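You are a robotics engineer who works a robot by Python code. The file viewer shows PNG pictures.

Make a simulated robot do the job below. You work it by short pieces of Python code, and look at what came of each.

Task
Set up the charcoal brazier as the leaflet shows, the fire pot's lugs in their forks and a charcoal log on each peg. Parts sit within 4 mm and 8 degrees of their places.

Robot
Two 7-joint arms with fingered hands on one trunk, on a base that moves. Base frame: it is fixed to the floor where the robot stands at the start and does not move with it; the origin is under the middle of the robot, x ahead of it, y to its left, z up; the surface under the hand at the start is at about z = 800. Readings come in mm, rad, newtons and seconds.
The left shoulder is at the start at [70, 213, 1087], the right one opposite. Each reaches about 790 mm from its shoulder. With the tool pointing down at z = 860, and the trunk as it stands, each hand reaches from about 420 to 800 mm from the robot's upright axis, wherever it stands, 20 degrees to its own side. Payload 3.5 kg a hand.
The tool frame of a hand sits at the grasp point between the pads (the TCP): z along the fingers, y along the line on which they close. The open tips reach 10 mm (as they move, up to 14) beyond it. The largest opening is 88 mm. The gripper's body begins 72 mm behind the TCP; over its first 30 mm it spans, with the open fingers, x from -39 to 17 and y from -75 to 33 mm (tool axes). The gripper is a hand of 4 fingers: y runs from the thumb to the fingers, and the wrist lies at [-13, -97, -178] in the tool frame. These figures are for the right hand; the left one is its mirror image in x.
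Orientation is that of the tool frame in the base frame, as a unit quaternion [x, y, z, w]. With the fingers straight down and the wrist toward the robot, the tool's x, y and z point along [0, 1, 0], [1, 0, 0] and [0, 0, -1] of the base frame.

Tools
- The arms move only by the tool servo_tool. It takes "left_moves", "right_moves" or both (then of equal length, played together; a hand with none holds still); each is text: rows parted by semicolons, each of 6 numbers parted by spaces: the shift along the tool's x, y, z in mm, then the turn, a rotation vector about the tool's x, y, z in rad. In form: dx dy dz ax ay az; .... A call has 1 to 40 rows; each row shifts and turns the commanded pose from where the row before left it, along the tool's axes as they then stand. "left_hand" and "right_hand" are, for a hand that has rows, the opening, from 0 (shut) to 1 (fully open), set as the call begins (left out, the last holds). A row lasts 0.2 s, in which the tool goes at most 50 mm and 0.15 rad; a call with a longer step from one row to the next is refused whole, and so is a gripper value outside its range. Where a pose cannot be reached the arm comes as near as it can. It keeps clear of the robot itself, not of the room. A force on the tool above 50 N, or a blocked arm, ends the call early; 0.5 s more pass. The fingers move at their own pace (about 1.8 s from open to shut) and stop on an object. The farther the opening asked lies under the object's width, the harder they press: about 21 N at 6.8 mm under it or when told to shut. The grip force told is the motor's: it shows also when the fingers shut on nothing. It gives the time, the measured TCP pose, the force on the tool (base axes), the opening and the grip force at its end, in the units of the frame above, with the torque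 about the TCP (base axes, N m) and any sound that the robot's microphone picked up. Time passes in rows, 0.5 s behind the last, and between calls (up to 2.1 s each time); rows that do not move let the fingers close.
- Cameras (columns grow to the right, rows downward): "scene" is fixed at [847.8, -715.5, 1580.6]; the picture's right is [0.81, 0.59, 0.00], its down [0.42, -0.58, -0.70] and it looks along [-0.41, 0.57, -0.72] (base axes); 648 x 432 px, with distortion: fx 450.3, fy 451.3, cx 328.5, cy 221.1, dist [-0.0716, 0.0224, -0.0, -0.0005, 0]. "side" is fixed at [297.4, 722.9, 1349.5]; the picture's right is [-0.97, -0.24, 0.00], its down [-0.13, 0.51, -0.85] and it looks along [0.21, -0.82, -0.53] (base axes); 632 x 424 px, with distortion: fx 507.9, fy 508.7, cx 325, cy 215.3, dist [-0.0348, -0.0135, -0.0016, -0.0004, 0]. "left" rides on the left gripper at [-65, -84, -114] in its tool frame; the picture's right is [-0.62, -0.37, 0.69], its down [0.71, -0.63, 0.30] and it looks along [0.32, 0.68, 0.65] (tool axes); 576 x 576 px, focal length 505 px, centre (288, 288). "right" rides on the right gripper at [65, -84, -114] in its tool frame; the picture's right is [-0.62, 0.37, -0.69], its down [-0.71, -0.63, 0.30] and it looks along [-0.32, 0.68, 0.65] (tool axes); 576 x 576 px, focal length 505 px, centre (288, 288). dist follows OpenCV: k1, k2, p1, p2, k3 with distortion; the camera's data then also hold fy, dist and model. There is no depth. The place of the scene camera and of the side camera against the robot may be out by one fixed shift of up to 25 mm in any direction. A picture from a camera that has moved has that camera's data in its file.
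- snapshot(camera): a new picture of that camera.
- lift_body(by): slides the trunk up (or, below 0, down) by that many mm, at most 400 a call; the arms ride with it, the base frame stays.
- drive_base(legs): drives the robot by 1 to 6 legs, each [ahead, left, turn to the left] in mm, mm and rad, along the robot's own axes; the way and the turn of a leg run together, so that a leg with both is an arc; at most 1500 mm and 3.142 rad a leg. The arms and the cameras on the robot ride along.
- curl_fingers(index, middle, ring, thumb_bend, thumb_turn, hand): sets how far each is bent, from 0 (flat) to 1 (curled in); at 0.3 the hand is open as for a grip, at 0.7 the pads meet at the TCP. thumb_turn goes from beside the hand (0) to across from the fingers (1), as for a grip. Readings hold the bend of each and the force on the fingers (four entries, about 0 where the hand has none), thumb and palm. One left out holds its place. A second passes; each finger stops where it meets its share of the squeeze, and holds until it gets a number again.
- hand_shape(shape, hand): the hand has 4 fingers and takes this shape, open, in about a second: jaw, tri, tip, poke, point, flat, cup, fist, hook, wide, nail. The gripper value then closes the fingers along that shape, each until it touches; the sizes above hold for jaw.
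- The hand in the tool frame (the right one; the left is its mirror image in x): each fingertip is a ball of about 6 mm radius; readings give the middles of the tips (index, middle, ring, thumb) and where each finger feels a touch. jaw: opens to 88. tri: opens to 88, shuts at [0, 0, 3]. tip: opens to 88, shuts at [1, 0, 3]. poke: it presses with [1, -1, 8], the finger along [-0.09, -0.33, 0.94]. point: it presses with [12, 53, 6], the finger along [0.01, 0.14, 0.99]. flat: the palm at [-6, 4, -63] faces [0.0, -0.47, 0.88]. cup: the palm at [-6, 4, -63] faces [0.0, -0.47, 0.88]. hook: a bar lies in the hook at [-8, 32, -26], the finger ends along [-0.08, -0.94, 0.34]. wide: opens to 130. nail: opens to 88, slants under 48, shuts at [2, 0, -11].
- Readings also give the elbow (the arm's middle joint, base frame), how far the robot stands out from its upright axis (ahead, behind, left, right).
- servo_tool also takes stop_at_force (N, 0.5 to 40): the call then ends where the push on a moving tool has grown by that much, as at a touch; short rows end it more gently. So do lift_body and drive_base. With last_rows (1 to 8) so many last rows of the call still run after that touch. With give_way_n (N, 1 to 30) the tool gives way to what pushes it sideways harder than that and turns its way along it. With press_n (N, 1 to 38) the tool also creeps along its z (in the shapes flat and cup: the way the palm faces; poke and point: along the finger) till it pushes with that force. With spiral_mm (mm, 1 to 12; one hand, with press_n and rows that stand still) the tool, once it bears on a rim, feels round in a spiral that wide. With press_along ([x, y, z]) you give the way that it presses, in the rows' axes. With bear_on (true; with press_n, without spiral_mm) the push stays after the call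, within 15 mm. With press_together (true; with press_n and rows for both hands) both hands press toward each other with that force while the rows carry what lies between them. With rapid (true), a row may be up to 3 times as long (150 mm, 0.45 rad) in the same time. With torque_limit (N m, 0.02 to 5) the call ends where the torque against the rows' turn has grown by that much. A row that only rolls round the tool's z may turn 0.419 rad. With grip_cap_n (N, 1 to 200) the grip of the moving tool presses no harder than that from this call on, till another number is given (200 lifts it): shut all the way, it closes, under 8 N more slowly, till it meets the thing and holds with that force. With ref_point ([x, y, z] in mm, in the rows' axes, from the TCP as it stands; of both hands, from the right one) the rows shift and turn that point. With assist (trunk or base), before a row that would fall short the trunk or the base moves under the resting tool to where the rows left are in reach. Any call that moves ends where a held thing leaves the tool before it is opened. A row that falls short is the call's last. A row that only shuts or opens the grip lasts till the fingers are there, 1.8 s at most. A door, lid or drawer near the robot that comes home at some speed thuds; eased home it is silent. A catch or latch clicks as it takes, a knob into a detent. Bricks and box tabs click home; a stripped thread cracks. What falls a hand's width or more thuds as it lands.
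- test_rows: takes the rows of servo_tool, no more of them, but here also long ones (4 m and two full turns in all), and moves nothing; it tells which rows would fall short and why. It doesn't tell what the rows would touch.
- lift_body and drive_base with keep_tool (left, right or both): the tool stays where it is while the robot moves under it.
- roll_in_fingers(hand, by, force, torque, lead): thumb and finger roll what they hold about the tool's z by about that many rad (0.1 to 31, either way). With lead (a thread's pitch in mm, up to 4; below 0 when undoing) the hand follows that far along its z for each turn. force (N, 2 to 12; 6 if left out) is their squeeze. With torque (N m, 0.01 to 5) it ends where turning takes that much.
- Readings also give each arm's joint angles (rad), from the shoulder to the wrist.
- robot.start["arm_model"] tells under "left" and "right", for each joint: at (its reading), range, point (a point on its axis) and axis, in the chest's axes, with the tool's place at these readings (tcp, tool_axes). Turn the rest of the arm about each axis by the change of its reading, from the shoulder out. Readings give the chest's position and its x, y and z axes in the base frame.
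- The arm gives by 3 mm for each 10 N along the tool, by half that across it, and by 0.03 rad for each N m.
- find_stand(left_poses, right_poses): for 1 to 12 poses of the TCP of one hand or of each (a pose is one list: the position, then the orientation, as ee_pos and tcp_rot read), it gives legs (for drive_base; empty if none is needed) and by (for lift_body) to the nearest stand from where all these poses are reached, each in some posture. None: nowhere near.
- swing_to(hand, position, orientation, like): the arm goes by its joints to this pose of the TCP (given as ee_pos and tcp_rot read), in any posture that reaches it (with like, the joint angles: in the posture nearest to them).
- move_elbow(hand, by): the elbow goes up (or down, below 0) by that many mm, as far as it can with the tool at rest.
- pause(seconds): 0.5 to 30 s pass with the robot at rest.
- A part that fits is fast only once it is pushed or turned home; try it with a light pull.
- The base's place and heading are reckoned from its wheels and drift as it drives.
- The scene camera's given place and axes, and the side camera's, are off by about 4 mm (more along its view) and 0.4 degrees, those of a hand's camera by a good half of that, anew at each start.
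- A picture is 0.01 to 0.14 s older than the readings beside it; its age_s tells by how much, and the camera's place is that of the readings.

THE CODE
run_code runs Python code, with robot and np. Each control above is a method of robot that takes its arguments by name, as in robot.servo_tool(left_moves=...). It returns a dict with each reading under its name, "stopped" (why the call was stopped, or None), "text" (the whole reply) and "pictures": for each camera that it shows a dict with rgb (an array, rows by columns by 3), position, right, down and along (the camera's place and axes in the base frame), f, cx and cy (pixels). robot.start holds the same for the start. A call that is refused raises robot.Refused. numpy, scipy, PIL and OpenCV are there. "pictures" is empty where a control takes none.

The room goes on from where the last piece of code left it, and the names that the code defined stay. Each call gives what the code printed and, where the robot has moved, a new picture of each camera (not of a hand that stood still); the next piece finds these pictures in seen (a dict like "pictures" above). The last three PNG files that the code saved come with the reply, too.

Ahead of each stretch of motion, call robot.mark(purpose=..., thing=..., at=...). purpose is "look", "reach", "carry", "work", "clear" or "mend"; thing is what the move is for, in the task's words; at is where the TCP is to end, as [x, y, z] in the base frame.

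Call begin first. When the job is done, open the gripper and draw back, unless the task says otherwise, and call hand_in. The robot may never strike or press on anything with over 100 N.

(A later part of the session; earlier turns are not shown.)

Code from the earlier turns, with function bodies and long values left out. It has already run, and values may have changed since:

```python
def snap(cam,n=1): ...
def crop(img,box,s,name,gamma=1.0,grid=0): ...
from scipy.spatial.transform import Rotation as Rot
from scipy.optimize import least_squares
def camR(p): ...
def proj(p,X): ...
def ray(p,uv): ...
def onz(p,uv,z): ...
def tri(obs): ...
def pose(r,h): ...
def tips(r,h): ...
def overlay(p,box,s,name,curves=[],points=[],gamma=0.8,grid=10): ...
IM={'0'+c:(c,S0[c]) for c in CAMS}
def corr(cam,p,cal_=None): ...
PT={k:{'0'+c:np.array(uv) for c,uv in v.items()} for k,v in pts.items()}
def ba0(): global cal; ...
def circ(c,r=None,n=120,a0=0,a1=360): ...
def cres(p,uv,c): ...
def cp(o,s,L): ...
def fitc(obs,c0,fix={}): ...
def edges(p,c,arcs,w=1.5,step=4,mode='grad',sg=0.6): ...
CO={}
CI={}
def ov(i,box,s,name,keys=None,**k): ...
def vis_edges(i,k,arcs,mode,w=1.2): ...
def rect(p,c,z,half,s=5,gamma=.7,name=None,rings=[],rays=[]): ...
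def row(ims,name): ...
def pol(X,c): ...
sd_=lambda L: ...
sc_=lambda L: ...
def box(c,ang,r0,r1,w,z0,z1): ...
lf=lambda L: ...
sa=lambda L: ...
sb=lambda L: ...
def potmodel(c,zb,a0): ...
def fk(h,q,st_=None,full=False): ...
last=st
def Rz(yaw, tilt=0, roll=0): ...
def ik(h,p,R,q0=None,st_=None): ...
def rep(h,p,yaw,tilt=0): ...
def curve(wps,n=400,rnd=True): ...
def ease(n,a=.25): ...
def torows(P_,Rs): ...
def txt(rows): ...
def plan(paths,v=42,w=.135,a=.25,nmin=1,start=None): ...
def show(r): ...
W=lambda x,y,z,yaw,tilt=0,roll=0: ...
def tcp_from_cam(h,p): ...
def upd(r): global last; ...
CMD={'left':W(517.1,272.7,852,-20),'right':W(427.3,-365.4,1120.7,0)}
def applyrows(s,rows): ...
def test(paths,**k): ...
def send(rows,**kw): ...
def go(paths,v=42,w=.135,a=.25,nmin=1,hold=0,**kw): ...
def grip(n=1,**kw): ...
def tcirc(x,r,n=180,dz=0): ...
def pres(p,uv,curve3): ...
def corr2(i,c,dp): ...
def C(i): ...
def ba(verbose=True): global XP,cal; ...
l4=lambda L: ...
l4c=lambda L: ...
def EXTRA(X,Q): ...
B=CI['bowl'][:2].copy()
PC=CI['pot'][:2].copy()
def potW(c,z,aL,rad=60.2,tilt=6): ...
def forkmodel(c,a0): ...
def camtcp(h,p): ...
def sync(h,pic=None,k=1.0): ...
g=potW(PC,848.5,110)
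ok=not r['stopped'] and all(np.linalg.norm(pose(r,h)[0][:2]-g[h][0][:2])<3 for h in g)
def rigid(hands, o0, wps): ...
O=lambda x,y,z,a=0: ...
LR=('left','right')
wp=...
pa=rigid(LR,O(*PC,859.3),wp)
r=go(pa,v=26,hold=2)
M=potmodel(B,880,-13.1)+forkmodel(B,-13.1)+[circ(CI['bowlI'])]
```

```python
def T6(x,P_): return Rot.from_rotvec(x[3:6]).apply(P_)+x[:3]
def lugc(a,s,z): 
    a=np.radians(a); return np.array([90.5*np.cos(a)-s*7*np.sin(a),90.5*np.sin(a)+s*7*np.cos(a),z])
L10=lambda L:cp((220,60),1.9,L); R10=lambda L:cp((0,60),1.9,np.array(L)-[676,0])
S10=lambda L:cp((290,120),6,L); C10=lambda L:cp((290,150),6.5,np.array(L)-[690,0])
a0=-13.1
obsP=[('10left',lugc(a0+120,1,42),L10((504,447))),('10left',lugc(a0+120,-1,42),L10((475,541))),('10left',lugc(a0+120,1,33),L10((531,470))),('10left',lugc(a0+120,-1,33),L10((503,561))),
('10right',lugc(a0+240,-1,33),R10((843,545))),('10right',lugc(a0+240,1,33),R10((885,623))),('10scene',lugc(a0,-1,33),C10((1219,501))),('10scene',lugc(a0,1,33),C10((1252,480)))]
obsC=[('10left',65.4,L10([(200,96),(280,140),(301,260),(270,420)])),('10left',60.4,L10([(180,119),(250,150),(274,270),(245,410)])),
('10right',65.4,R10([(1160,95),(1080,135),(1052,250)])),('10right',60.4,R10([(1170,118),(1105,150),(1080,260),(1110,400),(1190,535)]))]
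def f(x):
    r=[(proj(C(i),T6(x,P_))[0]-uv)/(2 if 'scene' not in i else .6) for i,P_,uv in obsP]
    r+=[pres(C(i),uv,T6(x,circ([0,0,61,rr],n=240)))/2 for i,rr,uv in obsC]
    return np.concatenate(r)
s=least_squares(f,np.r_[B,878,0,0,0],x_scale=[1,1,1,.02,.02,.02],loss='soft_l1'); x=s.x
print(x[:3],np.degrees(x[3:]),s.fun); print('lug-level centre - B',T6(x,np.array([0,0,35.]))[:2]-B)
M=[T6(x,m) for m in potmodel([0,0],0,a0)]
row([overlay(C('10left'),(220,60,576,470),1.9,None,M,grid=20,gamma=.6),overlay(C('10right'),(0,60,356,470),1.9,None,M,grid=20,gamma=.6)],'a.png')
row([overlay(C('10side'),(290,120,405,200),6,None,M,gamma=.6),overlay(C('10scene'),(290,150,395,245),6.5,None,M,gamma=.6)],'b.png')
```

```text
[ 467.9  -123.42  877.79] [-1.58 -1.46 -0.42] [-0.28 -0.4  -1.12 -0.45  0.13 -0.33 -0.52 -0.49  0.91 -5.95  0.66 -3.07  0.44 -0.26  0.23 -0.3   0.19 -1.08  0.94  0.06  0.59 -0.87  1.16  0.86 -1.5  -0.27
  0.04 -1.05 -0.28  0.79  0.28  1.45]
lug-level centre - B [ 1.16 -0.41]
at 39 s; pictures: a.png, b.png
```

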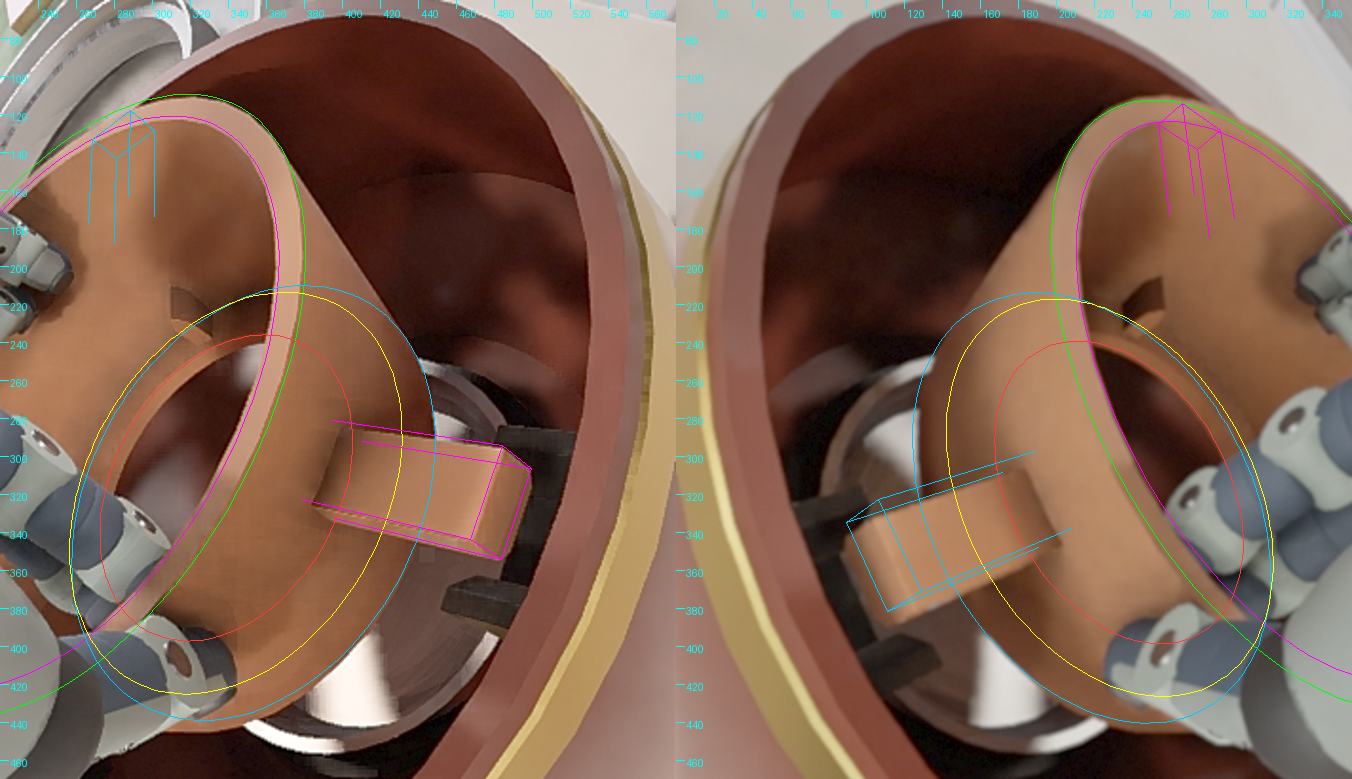

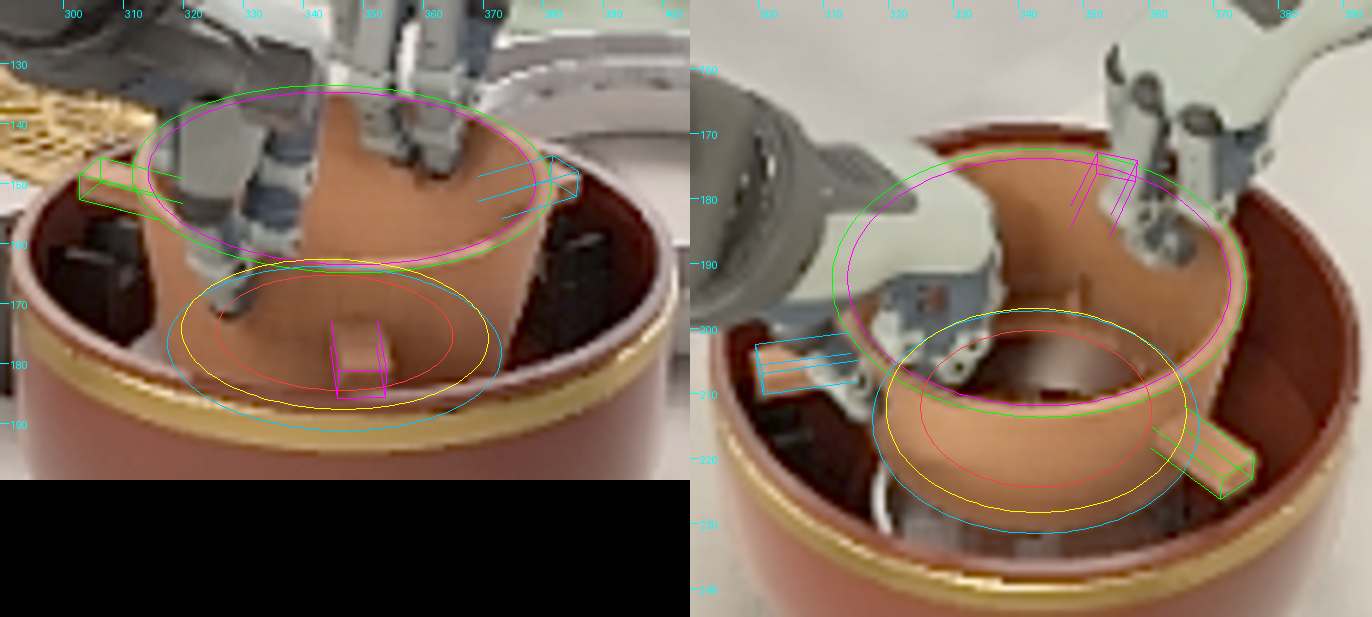

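```python
pa=rigid(LR,O(*B,880),[O(B[0]-.7,B[1]+.3,868,.2),O(B[0]-.7,B[1]+.3,845,.2)])
robot.mark(purpose='carry',thing='fire pot',at=(CMD['right'][0]-[0,0,30]).tolist())
c0={h:CMD[h] for h in LR}
r=go(pa,v=4.5,a=0,stop_at_force=4); print(r['left_fingertips'],r['right_fingertips'])
for c in('left','right','side','scene'): IM['11'+c]=(c,snap(c,2))
zb=878-(927.3-(r['left_ee_pos'][2]+r['right_ee_pos'][2])/2); print(zb)
M=potmodel(B,zb,-13.1)
row([overlay(C('11left'),(220,60,576,470),1.9,None,M,grid=20,gamma=.5),overlay(C('11right'),(0,60,356,470),1.9,None,M,grid=20,gamma=.5)],'a.png')
row([overlay(C('11side'),(290,120,405,200),6,None,M,gamma=.6),overlay(C('11scene'),(290,150,395,245),6.5,None,M,gamma=.6)],'b.png')
```

```text
t 40.9 stopped stopped in row 8 (left hand): the force on the tool changed by as much as was asked; the commanded pose now lies on the row's line, as far along as the tool got
left [480.8 -67.1 903.3] yaw -106.6 z [-0.034, -0.098, -0.995] F [-0.7, 0.8, 0.0] M [0.0, 0.02, 0.02] w 0.7 gf 15.9 [11.8, 7.8, 0.1, 0.0, 16.6, 0.0]
right [ 447.8 -178.9  901.9] yaw 73.5 z [0.029, 0.105, -0.994] F [0.2, -1.3, 0.5] M [0.03, 0.02, 0.0] w 0.4 gf 16.2 [8.7, 5.4, 0.2, 0.0, 15.8, 0.0]
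stopped in row 8 (left hand): the force on the tool changed by as much as was asked; the commanded pose now lies on the row's line, as far along as the tool got
  cmd reset left
  cmd reset right
[[-1.0, 4.0, 3.0], [8.3, 6.2, 2.0], [21.6, -3.8, -55.3], [3.3, -7.5, 1.8]] [[5.1, 4.7, 2.9], [-9.2, 4.8, 3.1], [-20.6, -2.8, -55.1], [-1.2, -7.4, 3.2]]
853.3
at 41 s; pictures: scene, right, left, side, a.png, b.png
```

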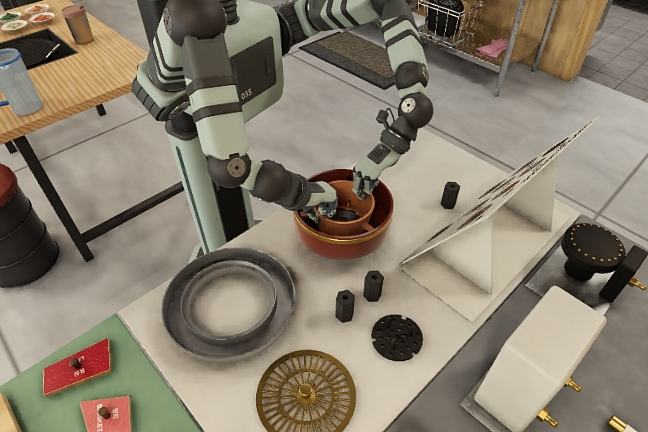

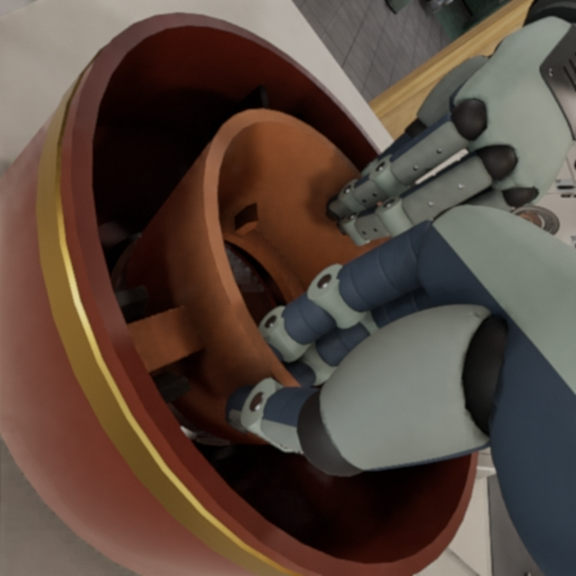

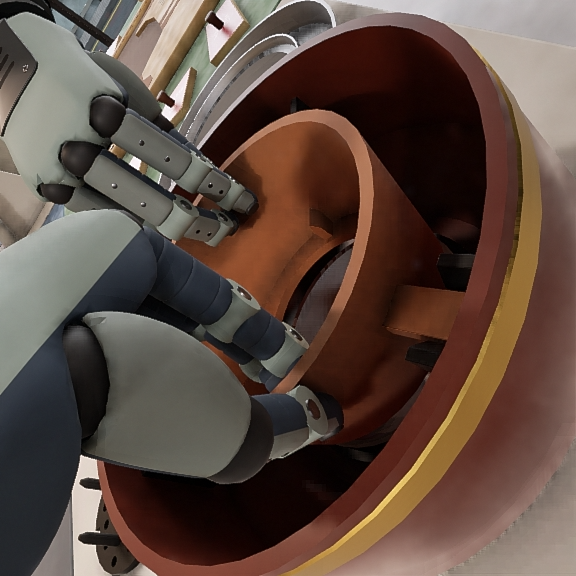

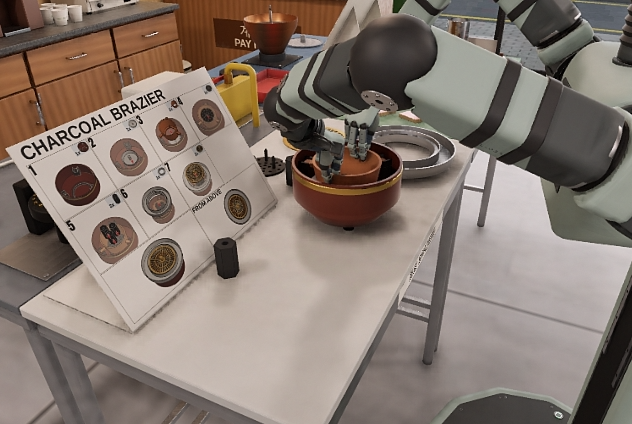

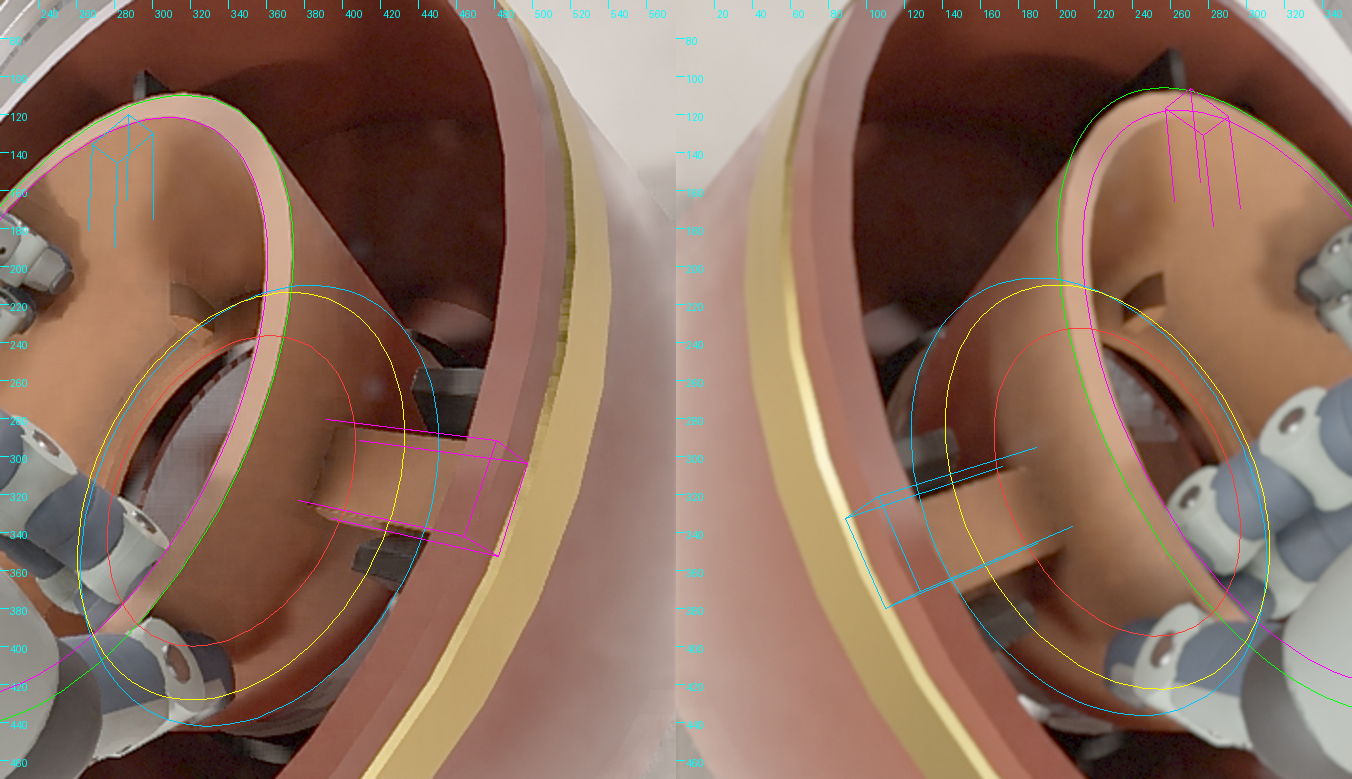

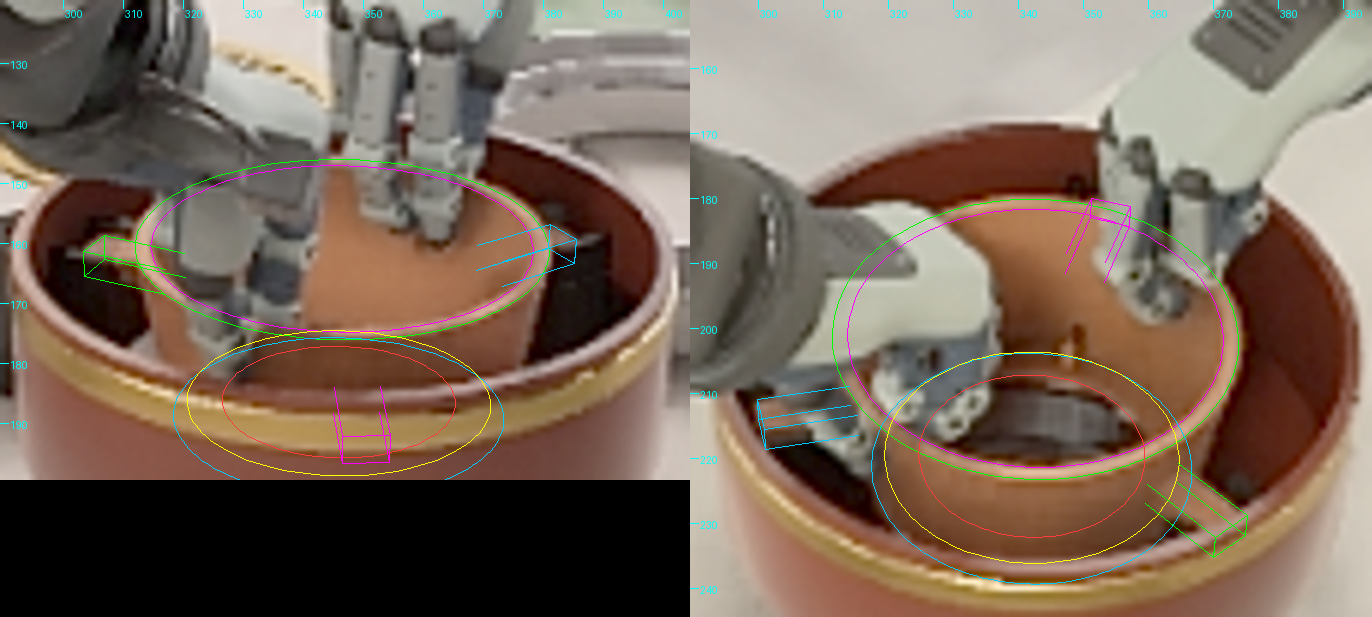

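```python
robot.mark(purpose='clear',thing='fire pot',at=[445,-200,975])
r=grip(left_hand=0.24,right_hand=0.24)
l0,r0=CMD['left'],CMD['right']
r=go({'left':[(l0[0]+[0,0,30],l0[1]),W(492,-35,985,-90,3)],'right':[(r0[0]+[0,0,30],r0[1]),W(455,-205,985,60,3)]},v=24)
for c in('left','right','side','scene'): IM['12'+c]=(c,snap(c,3))
M=potmodel(B,852.5,-13.1)
row([overlay(C('12left'),(220,100,576,510),1.9,None,M,grid=20,gamma=.5),overlay(C('12right'),(0,100,356,510),1.9,None,M,grid=20,gamma=.5)],'a.png')
row([overlay(C('12side'),(290,120,405,200),6,None,M,gamma=.6),overlay(C('12scene'),(290,150,395,245),6.5,None,M,gamma=.6)],'b.png')
```

```text
t 42.5 stopped None
left [480.6 -67.5 903.3] yaw -106.7 z [-0.034, -0.096, -0.995] F [-0.3, 0.0, 0.0] M [-0.01, 0.0, 0.02] w 21.1 gf 0.0 [0.0, 0.0, 0.0, 0.1, 0.0, 0.0]
right [ 447.5 -178.5  902.1] yaw 73.6 z [0.029, 0.103, -0.994] F [0.3, -0.9, 0.1] M [0.05, -0.03, -0.01] w 22.1 gf 0.0 [0.0, 0.0, 0.1, 0.0, 0.1, 0.1]
   left meas-cmd [-0.2 -0.4  0. ] [ 0.11 -0.02 -0.11] q [2.028, 0.15, 0.838, 1.412, 0.066, -0.792, -1.578]
   right meas-cmd [-0.3  0.4  0.2] [-0.11  0.01  0.11] q [2.449, 0.117, -0.403, 1.967, -1.007, -0.351, -1.236]
t 44.2 stopped None
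left [491.7 -32.9 984.7] yaw -89.8 z [0.002, -0.054, -0.999] F [-0.8, 0.8, -0.2] M [-0.01, -0.01, -0.02] w 21.1 gf 0.1 [0.0, 0.0, 0.1, 0.0, 0.1, 0.1]
right [ 455.3 -204.7  986.2] yaw 60.3 z [0.026, 0.045, -0.999] F [-0.6, 0.8, -0.8] M [-0.01, -0.02, 0.0] w 22.3 gf 0.2 [0.0, 0.1, 0.1, 0.1, 0.0, 0.0]
   left meas-cmd [-0.3  2.1 -0.3] [-0.09 -0.11  0.23] q [2.255, 0.278, 0.873, 1.562, 0.187, -0.7, -1.335]
   right meas-cmd [0.3 0.3 1.2] [-0.04 -0.02  0.31] q [2.71, 0.07, -0.468, 1.984, -0.948, -0.438, -0.942]
at 44 s; pictures: scene, right, left, side, a.png, b.png
```

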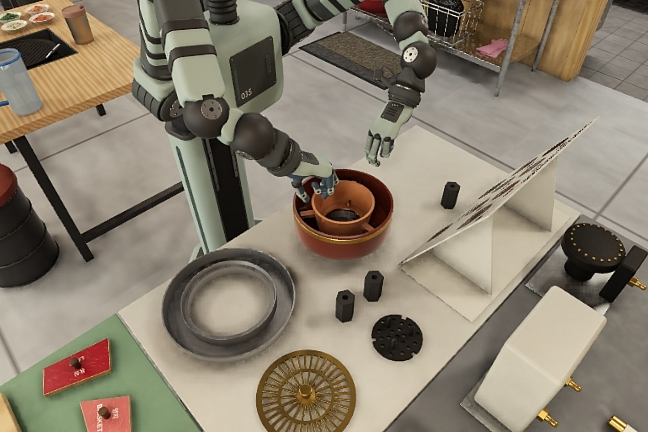

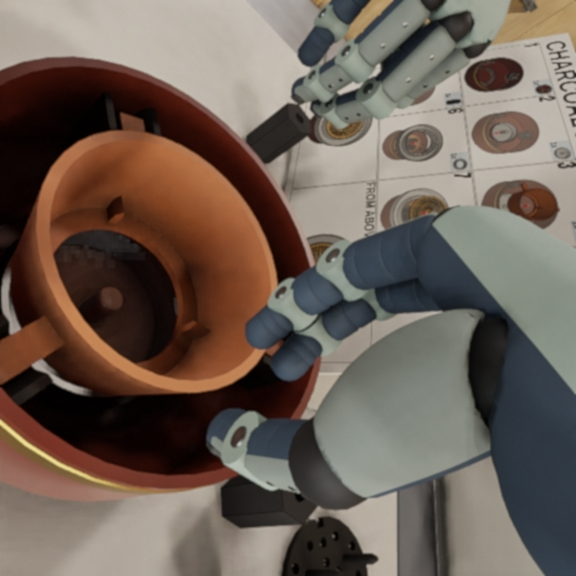

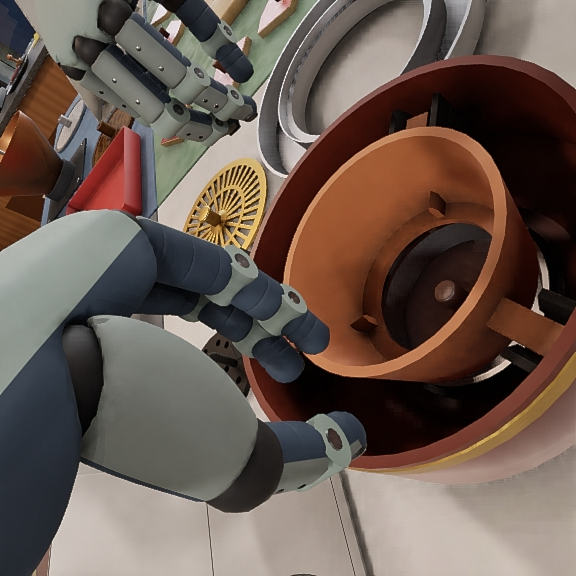

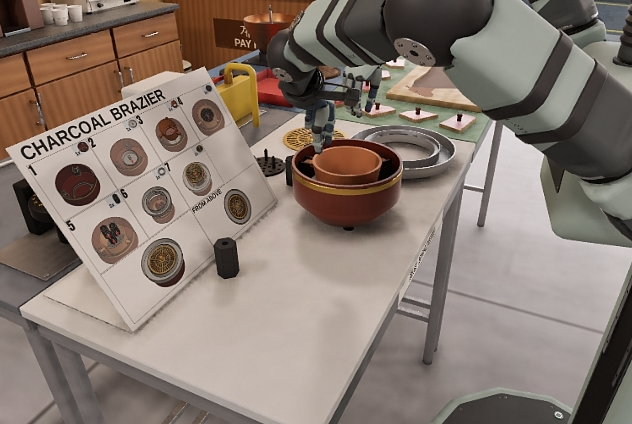

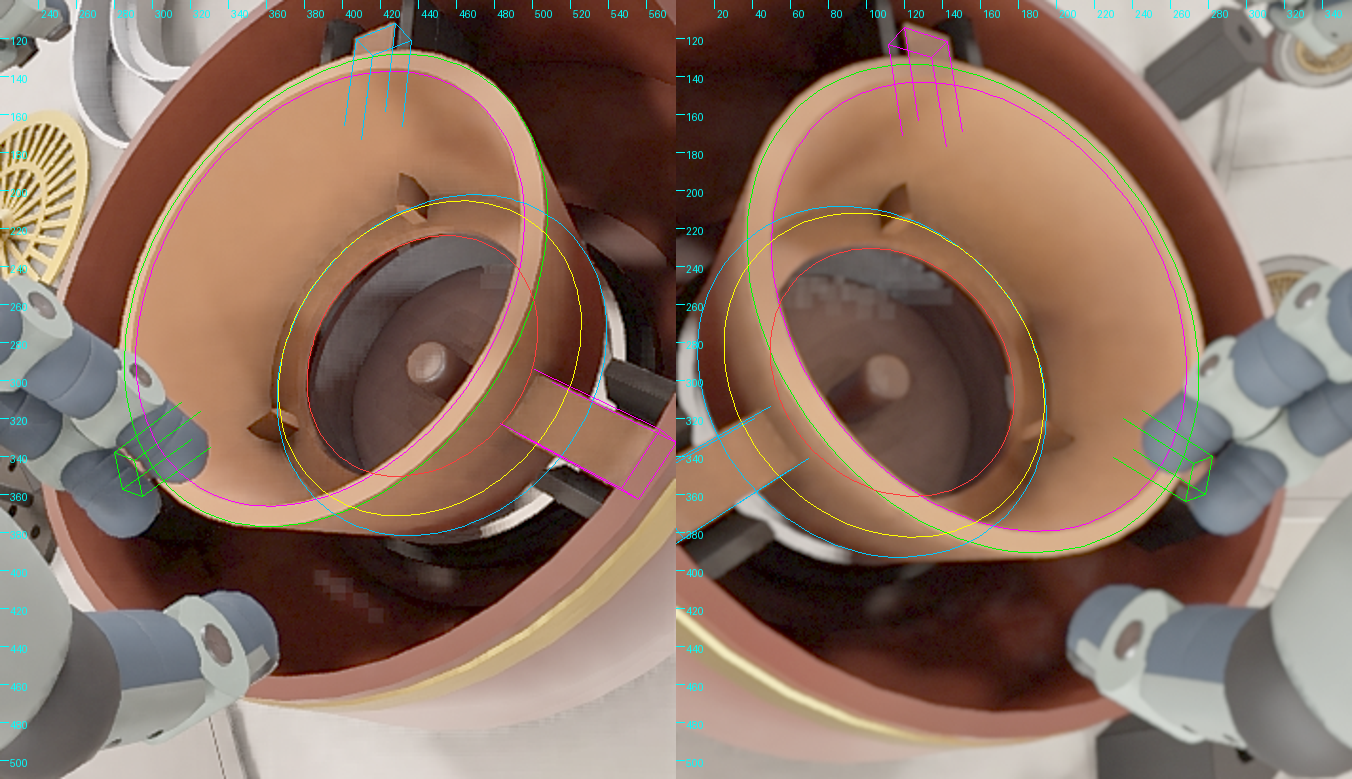

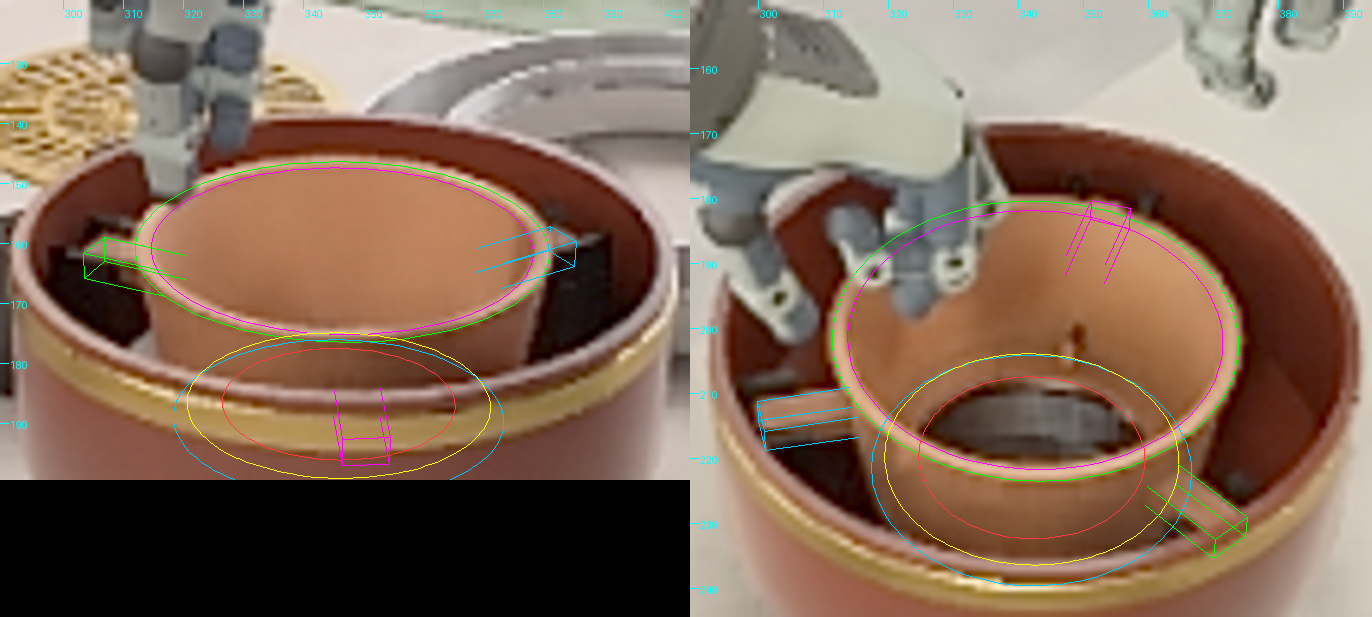

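```python
CI['p2I']=np.array([*B,914.8,60.4]); CI['p2O']=np.array([*B,914.8,65.4])
CO['p2I']={'12left':edges(C('12left'),CI['p2I'],[(-200,-25),(15,160)],w=3,step=6),'12right':edges(C('12right'),CI['p2I'],[(10,330)],w=3,step=6,sg=1)}
CO['p2O']={'12left':edges(C('12left'),CI['p2O'],[(-200,-25),(15,60)],w=3,step=6),'12right':edges(C('12right'),CI['p2O'],[(10,190),(280,330)],w=3,step=6,sg=1),'12scene':edges(C('12scene'),CI['p2O'],[(0,140)],w=1.2),'12side':edges(C('12side'),CI['p2O'],[(180,310)],w=1.2)}
CO['bowlO']['12left']=edges(C('12left'),CI['bowlO'],[(-170,-50),(10,60)],w=3,step=6); CO['bowlO']['12right']=edges(C('12right'),CI['bowlO'],[(20,170)],w=3,step=6,sg=1)
CO['bowlO']['7left']=edges(C('7left'),CI['bowlO'],[(-112,-35)],w=3)
for k,r0,arcs in(('potI',0,{'8left':[(150,300)],'8right':[(100,280)]}),('potO',0,{'8left':[(215,250),(280,320)],'8right':[(50,130),(155,195)]})):
    for i,a in arcs.items(): CO[k][i]=edges(C(i),CI[k],a,w=3,step=6,sg=1)
E0=EXTRA
def EXTRA(X,Q): return E0(X,Q)+list((Q['p2I'][:3]-Q['p2O'][:3])/.2)+[(Q['p2I'][3]-Q['potI'][3])/.2,(Q['p2O'][3]-Q['potO'][3])/.2]
PT['logC']['7left']=cp((220,120),2.7,(231,128))
ba(); B=CI['bowl'][:2].copy(); P2=CI['p2I'].copy()
s=least_squares(lambda x:np.concatenate([pres(C(i),uv,tcirc(x,CI[k][3]))*(1 if IM[i][0] in LR else 2) for k in('p2I','p2O') for i,uv in CO[k].items()]),np.r_[P2[:3],0,0],x_scale=[1,1,1,.02,.02],loss='soft_l1'); print('pot',s.x[:3],np.degrees(s.x[3:]))
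row([rect(C(i),P2,860,62,5.3,.6,rings=[38,50],rays=[-13,107,227]) for i in('12left','12right')],'a.png')
G=CI['grate'][:2]
row([rect(C(i),G,805.4,60,3.8,.5,rings=[26,48.5],rays=[-19,41,101,161,221,281]) for i in('0right','4left','0scene')],'b.png')
row([rect(C(i),XP[k],860,25,5.5,.5,rings=[18],rays=[0]) for k,i in(('logA','0left'),('logB','0right'),('logB','0scene'),('logC','0right'),('logC','4left'))],'c.png')
```

```text
[ -7.07  13.58 -16.75] [[ 0.06  0.09  2.64 -0.11  0.37  0.43]
 [-0.06 -0.34 -0.04  0.16 -0.1   0.19]
 [ 0.92 -2.15 -0.53 -0.07  0.1  -0.02]
 [ 0.29 -1.12  0.19  0.09 -0.12 -0.15]] cost 129.4623365911587 1259
{'0left': array([ 0.08, -0.1 ,  0.03, -0.01, -0.02, -0.01]), '0right': array([-0.07,  0.25,  0.3 ,  0.02,  0.03,  0.08]), '1left': array([ 0.04,  0.2 , -0.03,  0.  ,  0.  ,  0.02]), '4left': array([-0.01, -0.53,  0.27, -0.02,  0.02,  0.01]), '12left': array([ 0.28, -0.2 ,  0.12, -0.02, -0.03,  0.02]), '12right': array([ 0.17,  0.28, -0.37, -0.01,  0.02,  0.  ]), '7left': array([-0.37,  0.15, -0.23,  0.03,  0.04, -0.02]), '8left': array([-0.27,  0.02, -0.13,  0.03,  0.01, -0.01]), '8right': array([ 0.13, -0.03,  0.18,  0.02, -0.03, -0.01])}
logA [617.18 117.5  860.56] [0.78 0.87 0.92] {'0side': 0.26, '0scene': 0.18, '0left': 0.23}
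logB [ 604.42 -216.74  860.45] [0.88 0.82 0.92] {'0scene': 0.1, '0right': 0.2}
logC [ 584.31 -287.93  860.37] [0.83 0.76 0.92] {'0scene': 0.1, '0right': 0.19, '4left': 0.46, '7left': 0.16}
grate [ 693.7  -272.71  805.8 ] [0.96 0.89 1.37] {'0scene': 0.19, '0right': 0.66}
knob [ 621.08 -460.82  825.3 ] [1.02 1.02 1.26] {'0scene': 0.74, '0right': 0.39, '0side': 0.24}
post [468.12 281.49 829.39] [0.71 0.83 1.11] {'0side': 0.27, '0scene': 0.19, '1left': 0.14}
bowl [ 465.96 -122.51  915.32  102.14] [0.58 0.59 0.81 0.37] {'0side': 0.36, '0scene': 0.24}
pot [451.54 113.62 860.6   63.14] [0.57 0.68 0.88 0.23] {'0side': 0.42, '0scene': 0.18, '0left': 0.47}
pan [468.23 281.68 817.79  51.67] [0.7  0.83 1.1  0.28] {'0side': 0.52, '0scene': 0.27}
ringO [ 390.15 -405.14  833.45  127.39] [0.87 0.88 1.05 0.37] {'0side': 0.33, '0scene': 0.54, '0right': 0.69}
ringI [ 390.25 -405.09  835.53   91.69] [0.87 0.88 1.06 0.34] {'0side': 0.55, '0scene': 0.59, '0right': 0.33}
grill [ 621.28 -461.01  802.84   85.8 ] [1.   1.   1.06 0.3 ] {'0scene': 0.24, '0right': 0.42, '0side': 0.39, '4left': 0.45}
grate [ 693.77 -272.66  802.02   49.01] [0.93 0.86 1.02 0.22] {'0scene': 0.32, '0right': 0.67, '0side': 0.3}
bowlO [ 465.98 -122.58  915.35  104.66] [0.58 0.59 0.81 0.35] {'4left': 1.09, '12left': 0.86, '12right': 0.27, '7left': 0.97}
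bowlI [ 465.92 -122.48  915.29   99.48] [0.6  0.61 0.83 0.43] {'4left': 0.62}
seat [ 466.02 -122.44  820.83   47.56] [0.6  0.61 1.21 0.26] {'4left': 0.56, '0scene': 0.38}
panI [468.27 281.7  817.82  49.99] [0.71 0.84 1.11 0.25] {'1left': 0.3}
potI [451.44 113.67 860.66  60.59] [0.57 0.68 0.89 0.2 ] {'0left': 0.25, '1left': 0.19, '8left': 0.22, '8right': 0.15}
potO [451.43 113.63 860.5   65.69] [0.57 0.69 0.89 0.21] {'0left': 0.22, '1left': 1.02, '8left': 1.35, '8right': 0.78}
p2I [ 465.84 -122.37  915.73   60.59] [0.59 0.58 0.81 0.19] {'12left': 0.46, '12right': 0.64}
p2O [ 465.95 -122.36  915.76   65.91] [0.58 0.58 0.81 0.2 ] {'12left': 0.25, '12right': 0.2, '12scene': 0.24, '12side': 0.12}
pot [ 465.86 -122.37  915.73] [ 0.01 -0.03]
at 44 s; pictures: a.png, b.png, c.png
```

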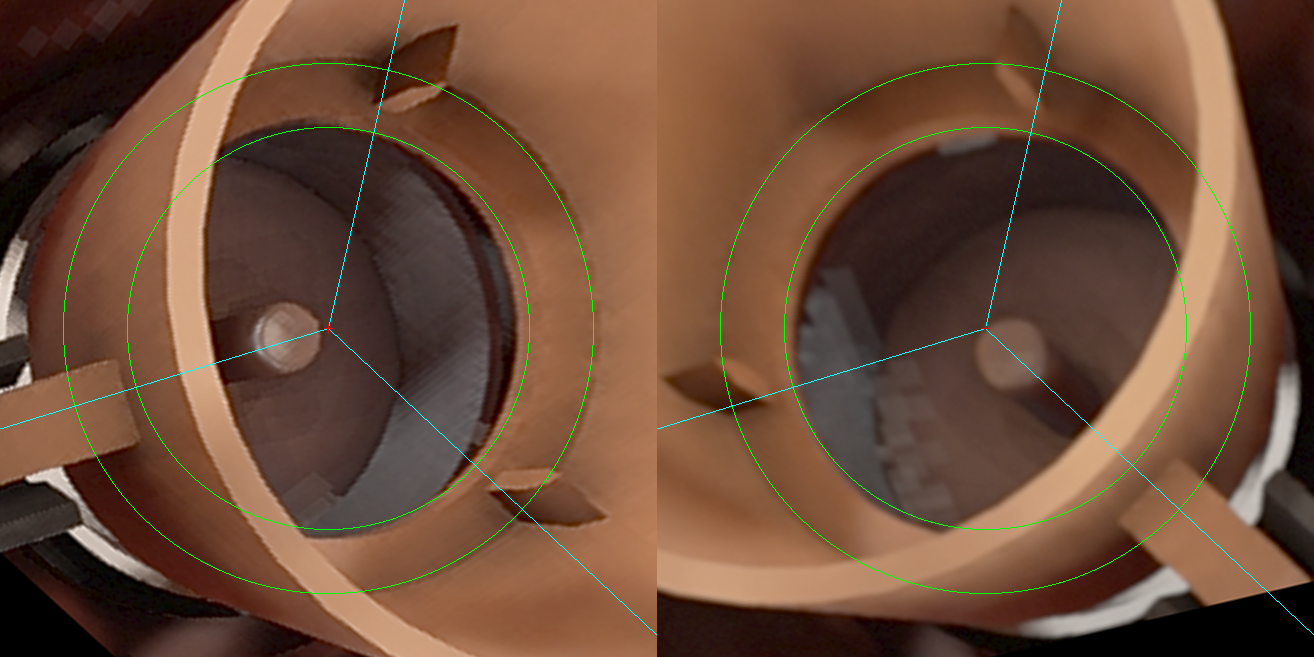

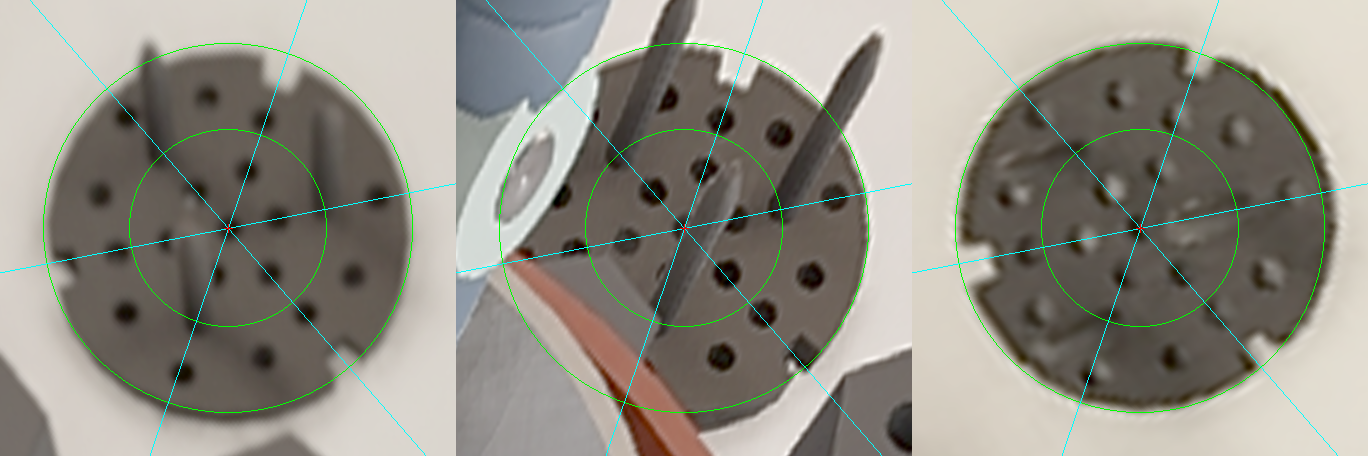

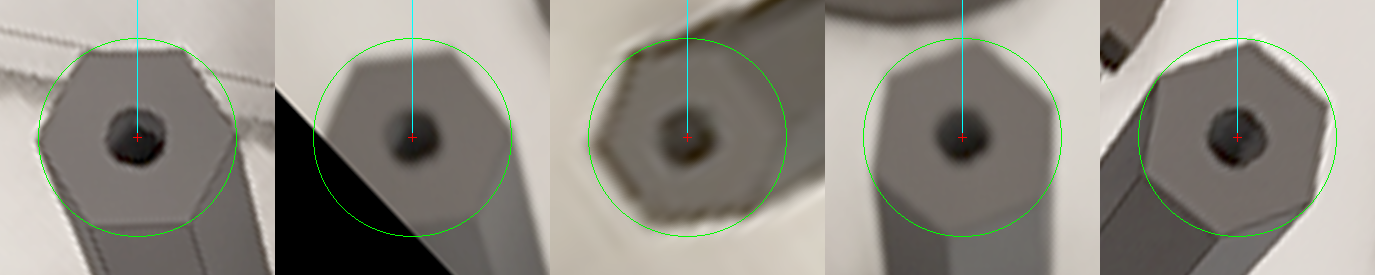

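```python
print('leaflet',onz(C('0side'),[(133,330),(276,202)],800),onz(C('0scene'),[(398,264),(470,322)],800),tri([(C('0side'),np.array((205,66.5))),(C('0scene'),np.array((470,208)))]),tri([(C('0side'),np.array((5,148))),(C('0scene'),np.array((599,117)))]))
tp=[[('4left',l4c((153,847))),('0right',cp((0,110),3.6,(520,265))),('7left',cp((220,120),2.7,(30,236))),('0side',cp((245,110),6,(125,232)))],
    [('4left',l4c((218,981))),('0right',cp((0,110),3.6,(362,213))),('0side',cp((245,110),6,(170,277)))],
    [('4left',l4c((63,1057))),('0right',cp((0,110),3.6,(437,117)))]]
for o in tp:
    X,e=tri([(C(i),uv) for i,uv in o]); print(X,pol(X,G),e)
GA=40.5; un=lambda a:np.array([np.cos(np.radians(a)),np.sin(np.radians(a))])
gm=G+13*un(GA+60); LA=XP['logA'][:2].copy()
pp={'right':[W(560,-240,965,35),W(gm[0]-8,gm[1],905,GA-30),W(*gm,862,GA-30)],'left':[W(560,60,975,-70),W(LA[0]-3,LA[1]-3,925,-57.5),W(*LA,895,-57.5)]}
test(pp)
robot.mark(purpose='reach',thing='grate',at=[*gm.tolist(),862])
r=upd(robot.hand_shape(shape='tip',hand='right')); print(r['right_fingertips'],r['right_grip_width'])
r=go(pp,v=36,right_hand=0.78,left_hand=0.56,hold=1); print(r['right_fingertips'],r['left_fingertips'])
```

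```text
leaflet [[ 699.14  279.4   800.  ]
 [ 615.   -126.45  800.  ]] [[ 609.17 -116.03  800.  ]
 [ 796.07 -161.49  800.  ]] (array([ 737.62, -147.65, 1066.4 ]), [array([5.95, 1.05]), array([ 7.23, -0.21])]) (array([ 842.64,  255.77, 1065.6 ]), [array([0.46, 0.25]), array([ 0.29, -0.15])])
[ 698.31 -298.27  837.63] [ 26.   -79.95 837.63] [array([-0.07, -0.08]), array([-0.5 , -0.27]), array([-0.11, -0.92]), array([-0.14,  0.17])]
[ 668.1  -264.09  838.31] [ 27.06 161.53 838.31] [array([-0.13,  0.26]), array([-0.76,  0.86]), array([-0.3 , -0.32])]
[ 712.26 -255.69  837.68] [ 25.1   42.54 837.68] [array([-0.21,  0.06]), array([-0.06,  0.18])]
12 rows: every row is in reach
left fingertips at the last pose, as now bent (base frame): [[620.0, 103.0, 890.0], [632.0, 110.0, 891.0], [632.0, 136.0, 941.0], [608.0, 134.0, 892.0]]
right fingertips at the last pose, as now bent (base frame): [[706.0, -249.0, 860.0], [708.0, -263.0, 860.0], [689.0, -281.0, 910.0], [673.0, -263.0, 861.0]]
t 45.1 stopped None
left [491.3 -33.  985.2] yaw -89.8 z [0.004, -0.054, -0.999] F [-0.6, 0.1, 0.5] M [-0.01, -0.01, -0.01] w 21.1 gf 0.1 [0.0, 0.0, 0.0, 0.0, 0.0, 0.1]
right [ 454.8 -204.5  986.2] yaw 60.5 z [0.024, 0.043, -0.999] F [-0.1, -0.6, 0.5] M [-0.01, 0.0, -0.01] w 75.0 gf 0.0 [0.0, 0.1, 0.0, 0.0, 0.1, 0.0]
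[[0.7, 49.4, 1.9], [-7.5, -3.3, -38.6], [-21.2, -6.0, -47.3], [-0.2, -48.6, 0.7]] 75.0
t 48.5 stopped None
left [617.4 120.6 894. ] yaw -57.1 z [0.006, 0.002, -1.0] F [-0.2, -0.2, 0.5] M [-0.01, -0.04, -0.01] w 49.0 gf 0.1 [0.0, 0.1, 0.0, 0.0, 0.1, 0.0]
right [ 690.6 -257.9  862.6] yaw 10.6 z [-0.004, -0.002, -1.0] F [0.1, 0.8, 0.1] M [0.02, -0.02, 0.01] w 67.4 gf 0.1 [0.0, 0.0, 0.1, 0.1, 0.0, 0.0]
   right meas-cmd [-0.8   1.98  0.6 ] [-0.1   0.23  0.05] q [2.03, 0.084, -0.227, 1.086, -0.361, -0.284, -0.086]
   left meas-cmd [ 0.22  3.1  -1.  ] [ 0.1  -0.33  0.38] q [2.059, 0.412, 0.688, 1.309, 0.25, -0.534, -1.278]
[[0.4, 39.6, 2.8], [-7.1, -2.7, -39.9], [-21.2, -6.5, -45.7], [-0.2, -41.0, 1.6]] [[-6.8, 30.4, 3.2], [7.1, 31.3, 3.2], [20.7, -6.4, -47.2], [1.7, -31.2, 2.0]]
at 49 s; pictures: scene, right, left, side
```

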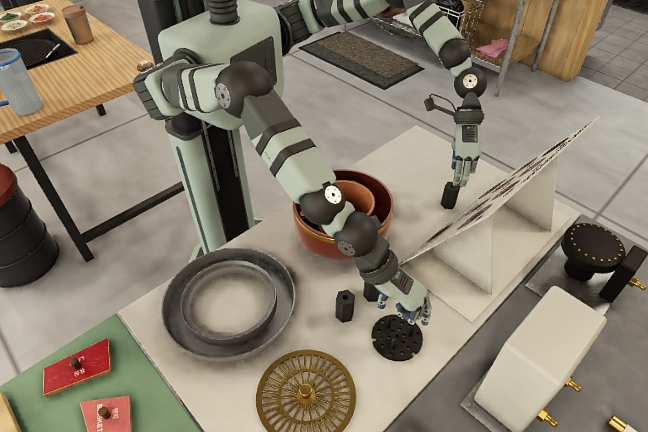

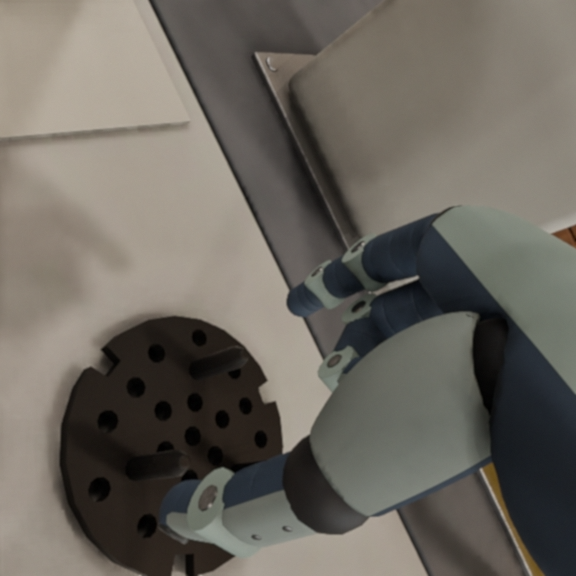

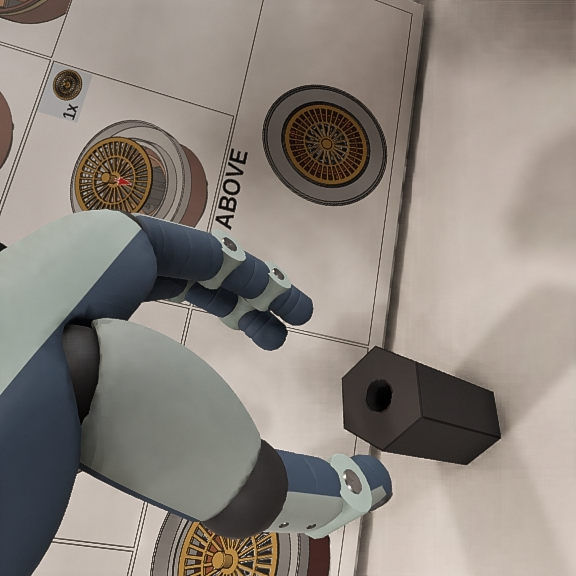

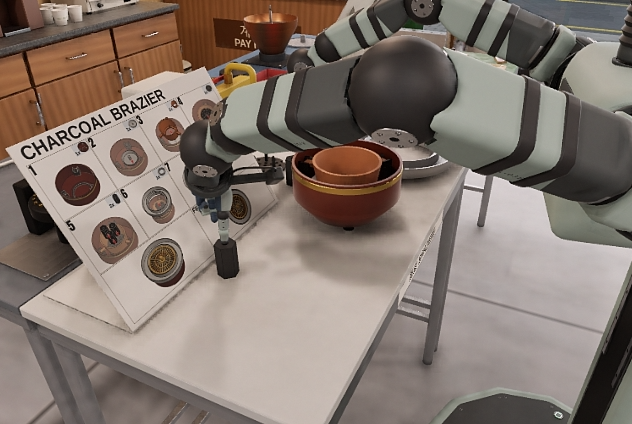

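```python
for c in('left','right','side','scene'): IM['13'+c]=(c,snap(c,3))
def gratemodel(c,zt,ga):
    L=[circ([*c,zt,48.3])]
    for k in range(3):
        q=np.array(c[:2])+26*un(ga+120*k)
        L+=[circ([*q,zt,3.8],n=20),circ([*q,zt+26,3.8],n=20),np.array([[*q,zt],[*q,zt+32]]),box(c,ga+60+120*k,41,48,10,zt,zt)[[3,0,1,0,3,2]]]
    return L
def logmodel(c,zt,nrm):
    h=lambda z:np.array([[*(np.array(c[:2])+18*un(nrm+30+60*k)),z] for k in range(7)])
    return [h(zt),h(zt-60),circ([*c[:2],zt,5.5],n=24)]
def balls(r,h,p,idx=(0,3),rad=6):
    out=[]
    for t in tips(r,h)[list(idx)]:
        d=t-p['position']; d/=np.linalg.norm(d); a=np.cross(d,[0,0,1.]); a/=np.linalg.norm(a); b=np.cross(d,a); an=np.linspace(0,2*np.pi,30)
        out.append(t+rad*(np.outer(np.cos(an),a)+np.outer(np.sin(an),b)))
    return out
for h in LR: print(h,camtcp(h,IM['13'+h][1]),CMD[h][0],last[h+'_ee_pos'])
overlay(C('13right'),(50,260,340,576),3.8,'a.png',gratemodel(G,805.8,GA)+balls(last,'right',C('13right')),grid=20,gamma=.45)
overlay(C('13left'),(230,270,520,540),3.6,'b.png',logmodel(LA,860.5,2.5)+balls(last,'left',C('13left'),(0,1,3)),grid=20,gamma=.5)
crop(IM['13left'][1]['rgb'],(255,78,395,215),8,'c.png',.7)
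```

```text
left [617.77 120.12 894.37] [617.18 117.5  895.  ] [617.4, 120.6, 894.0]
right [ 692.11 -258.73  864.78] [ 691.4  -259.88  862.  ] [690.6, -257.9, 862.6]
at 49 s; pictures: a.png, b.png, c.png
```

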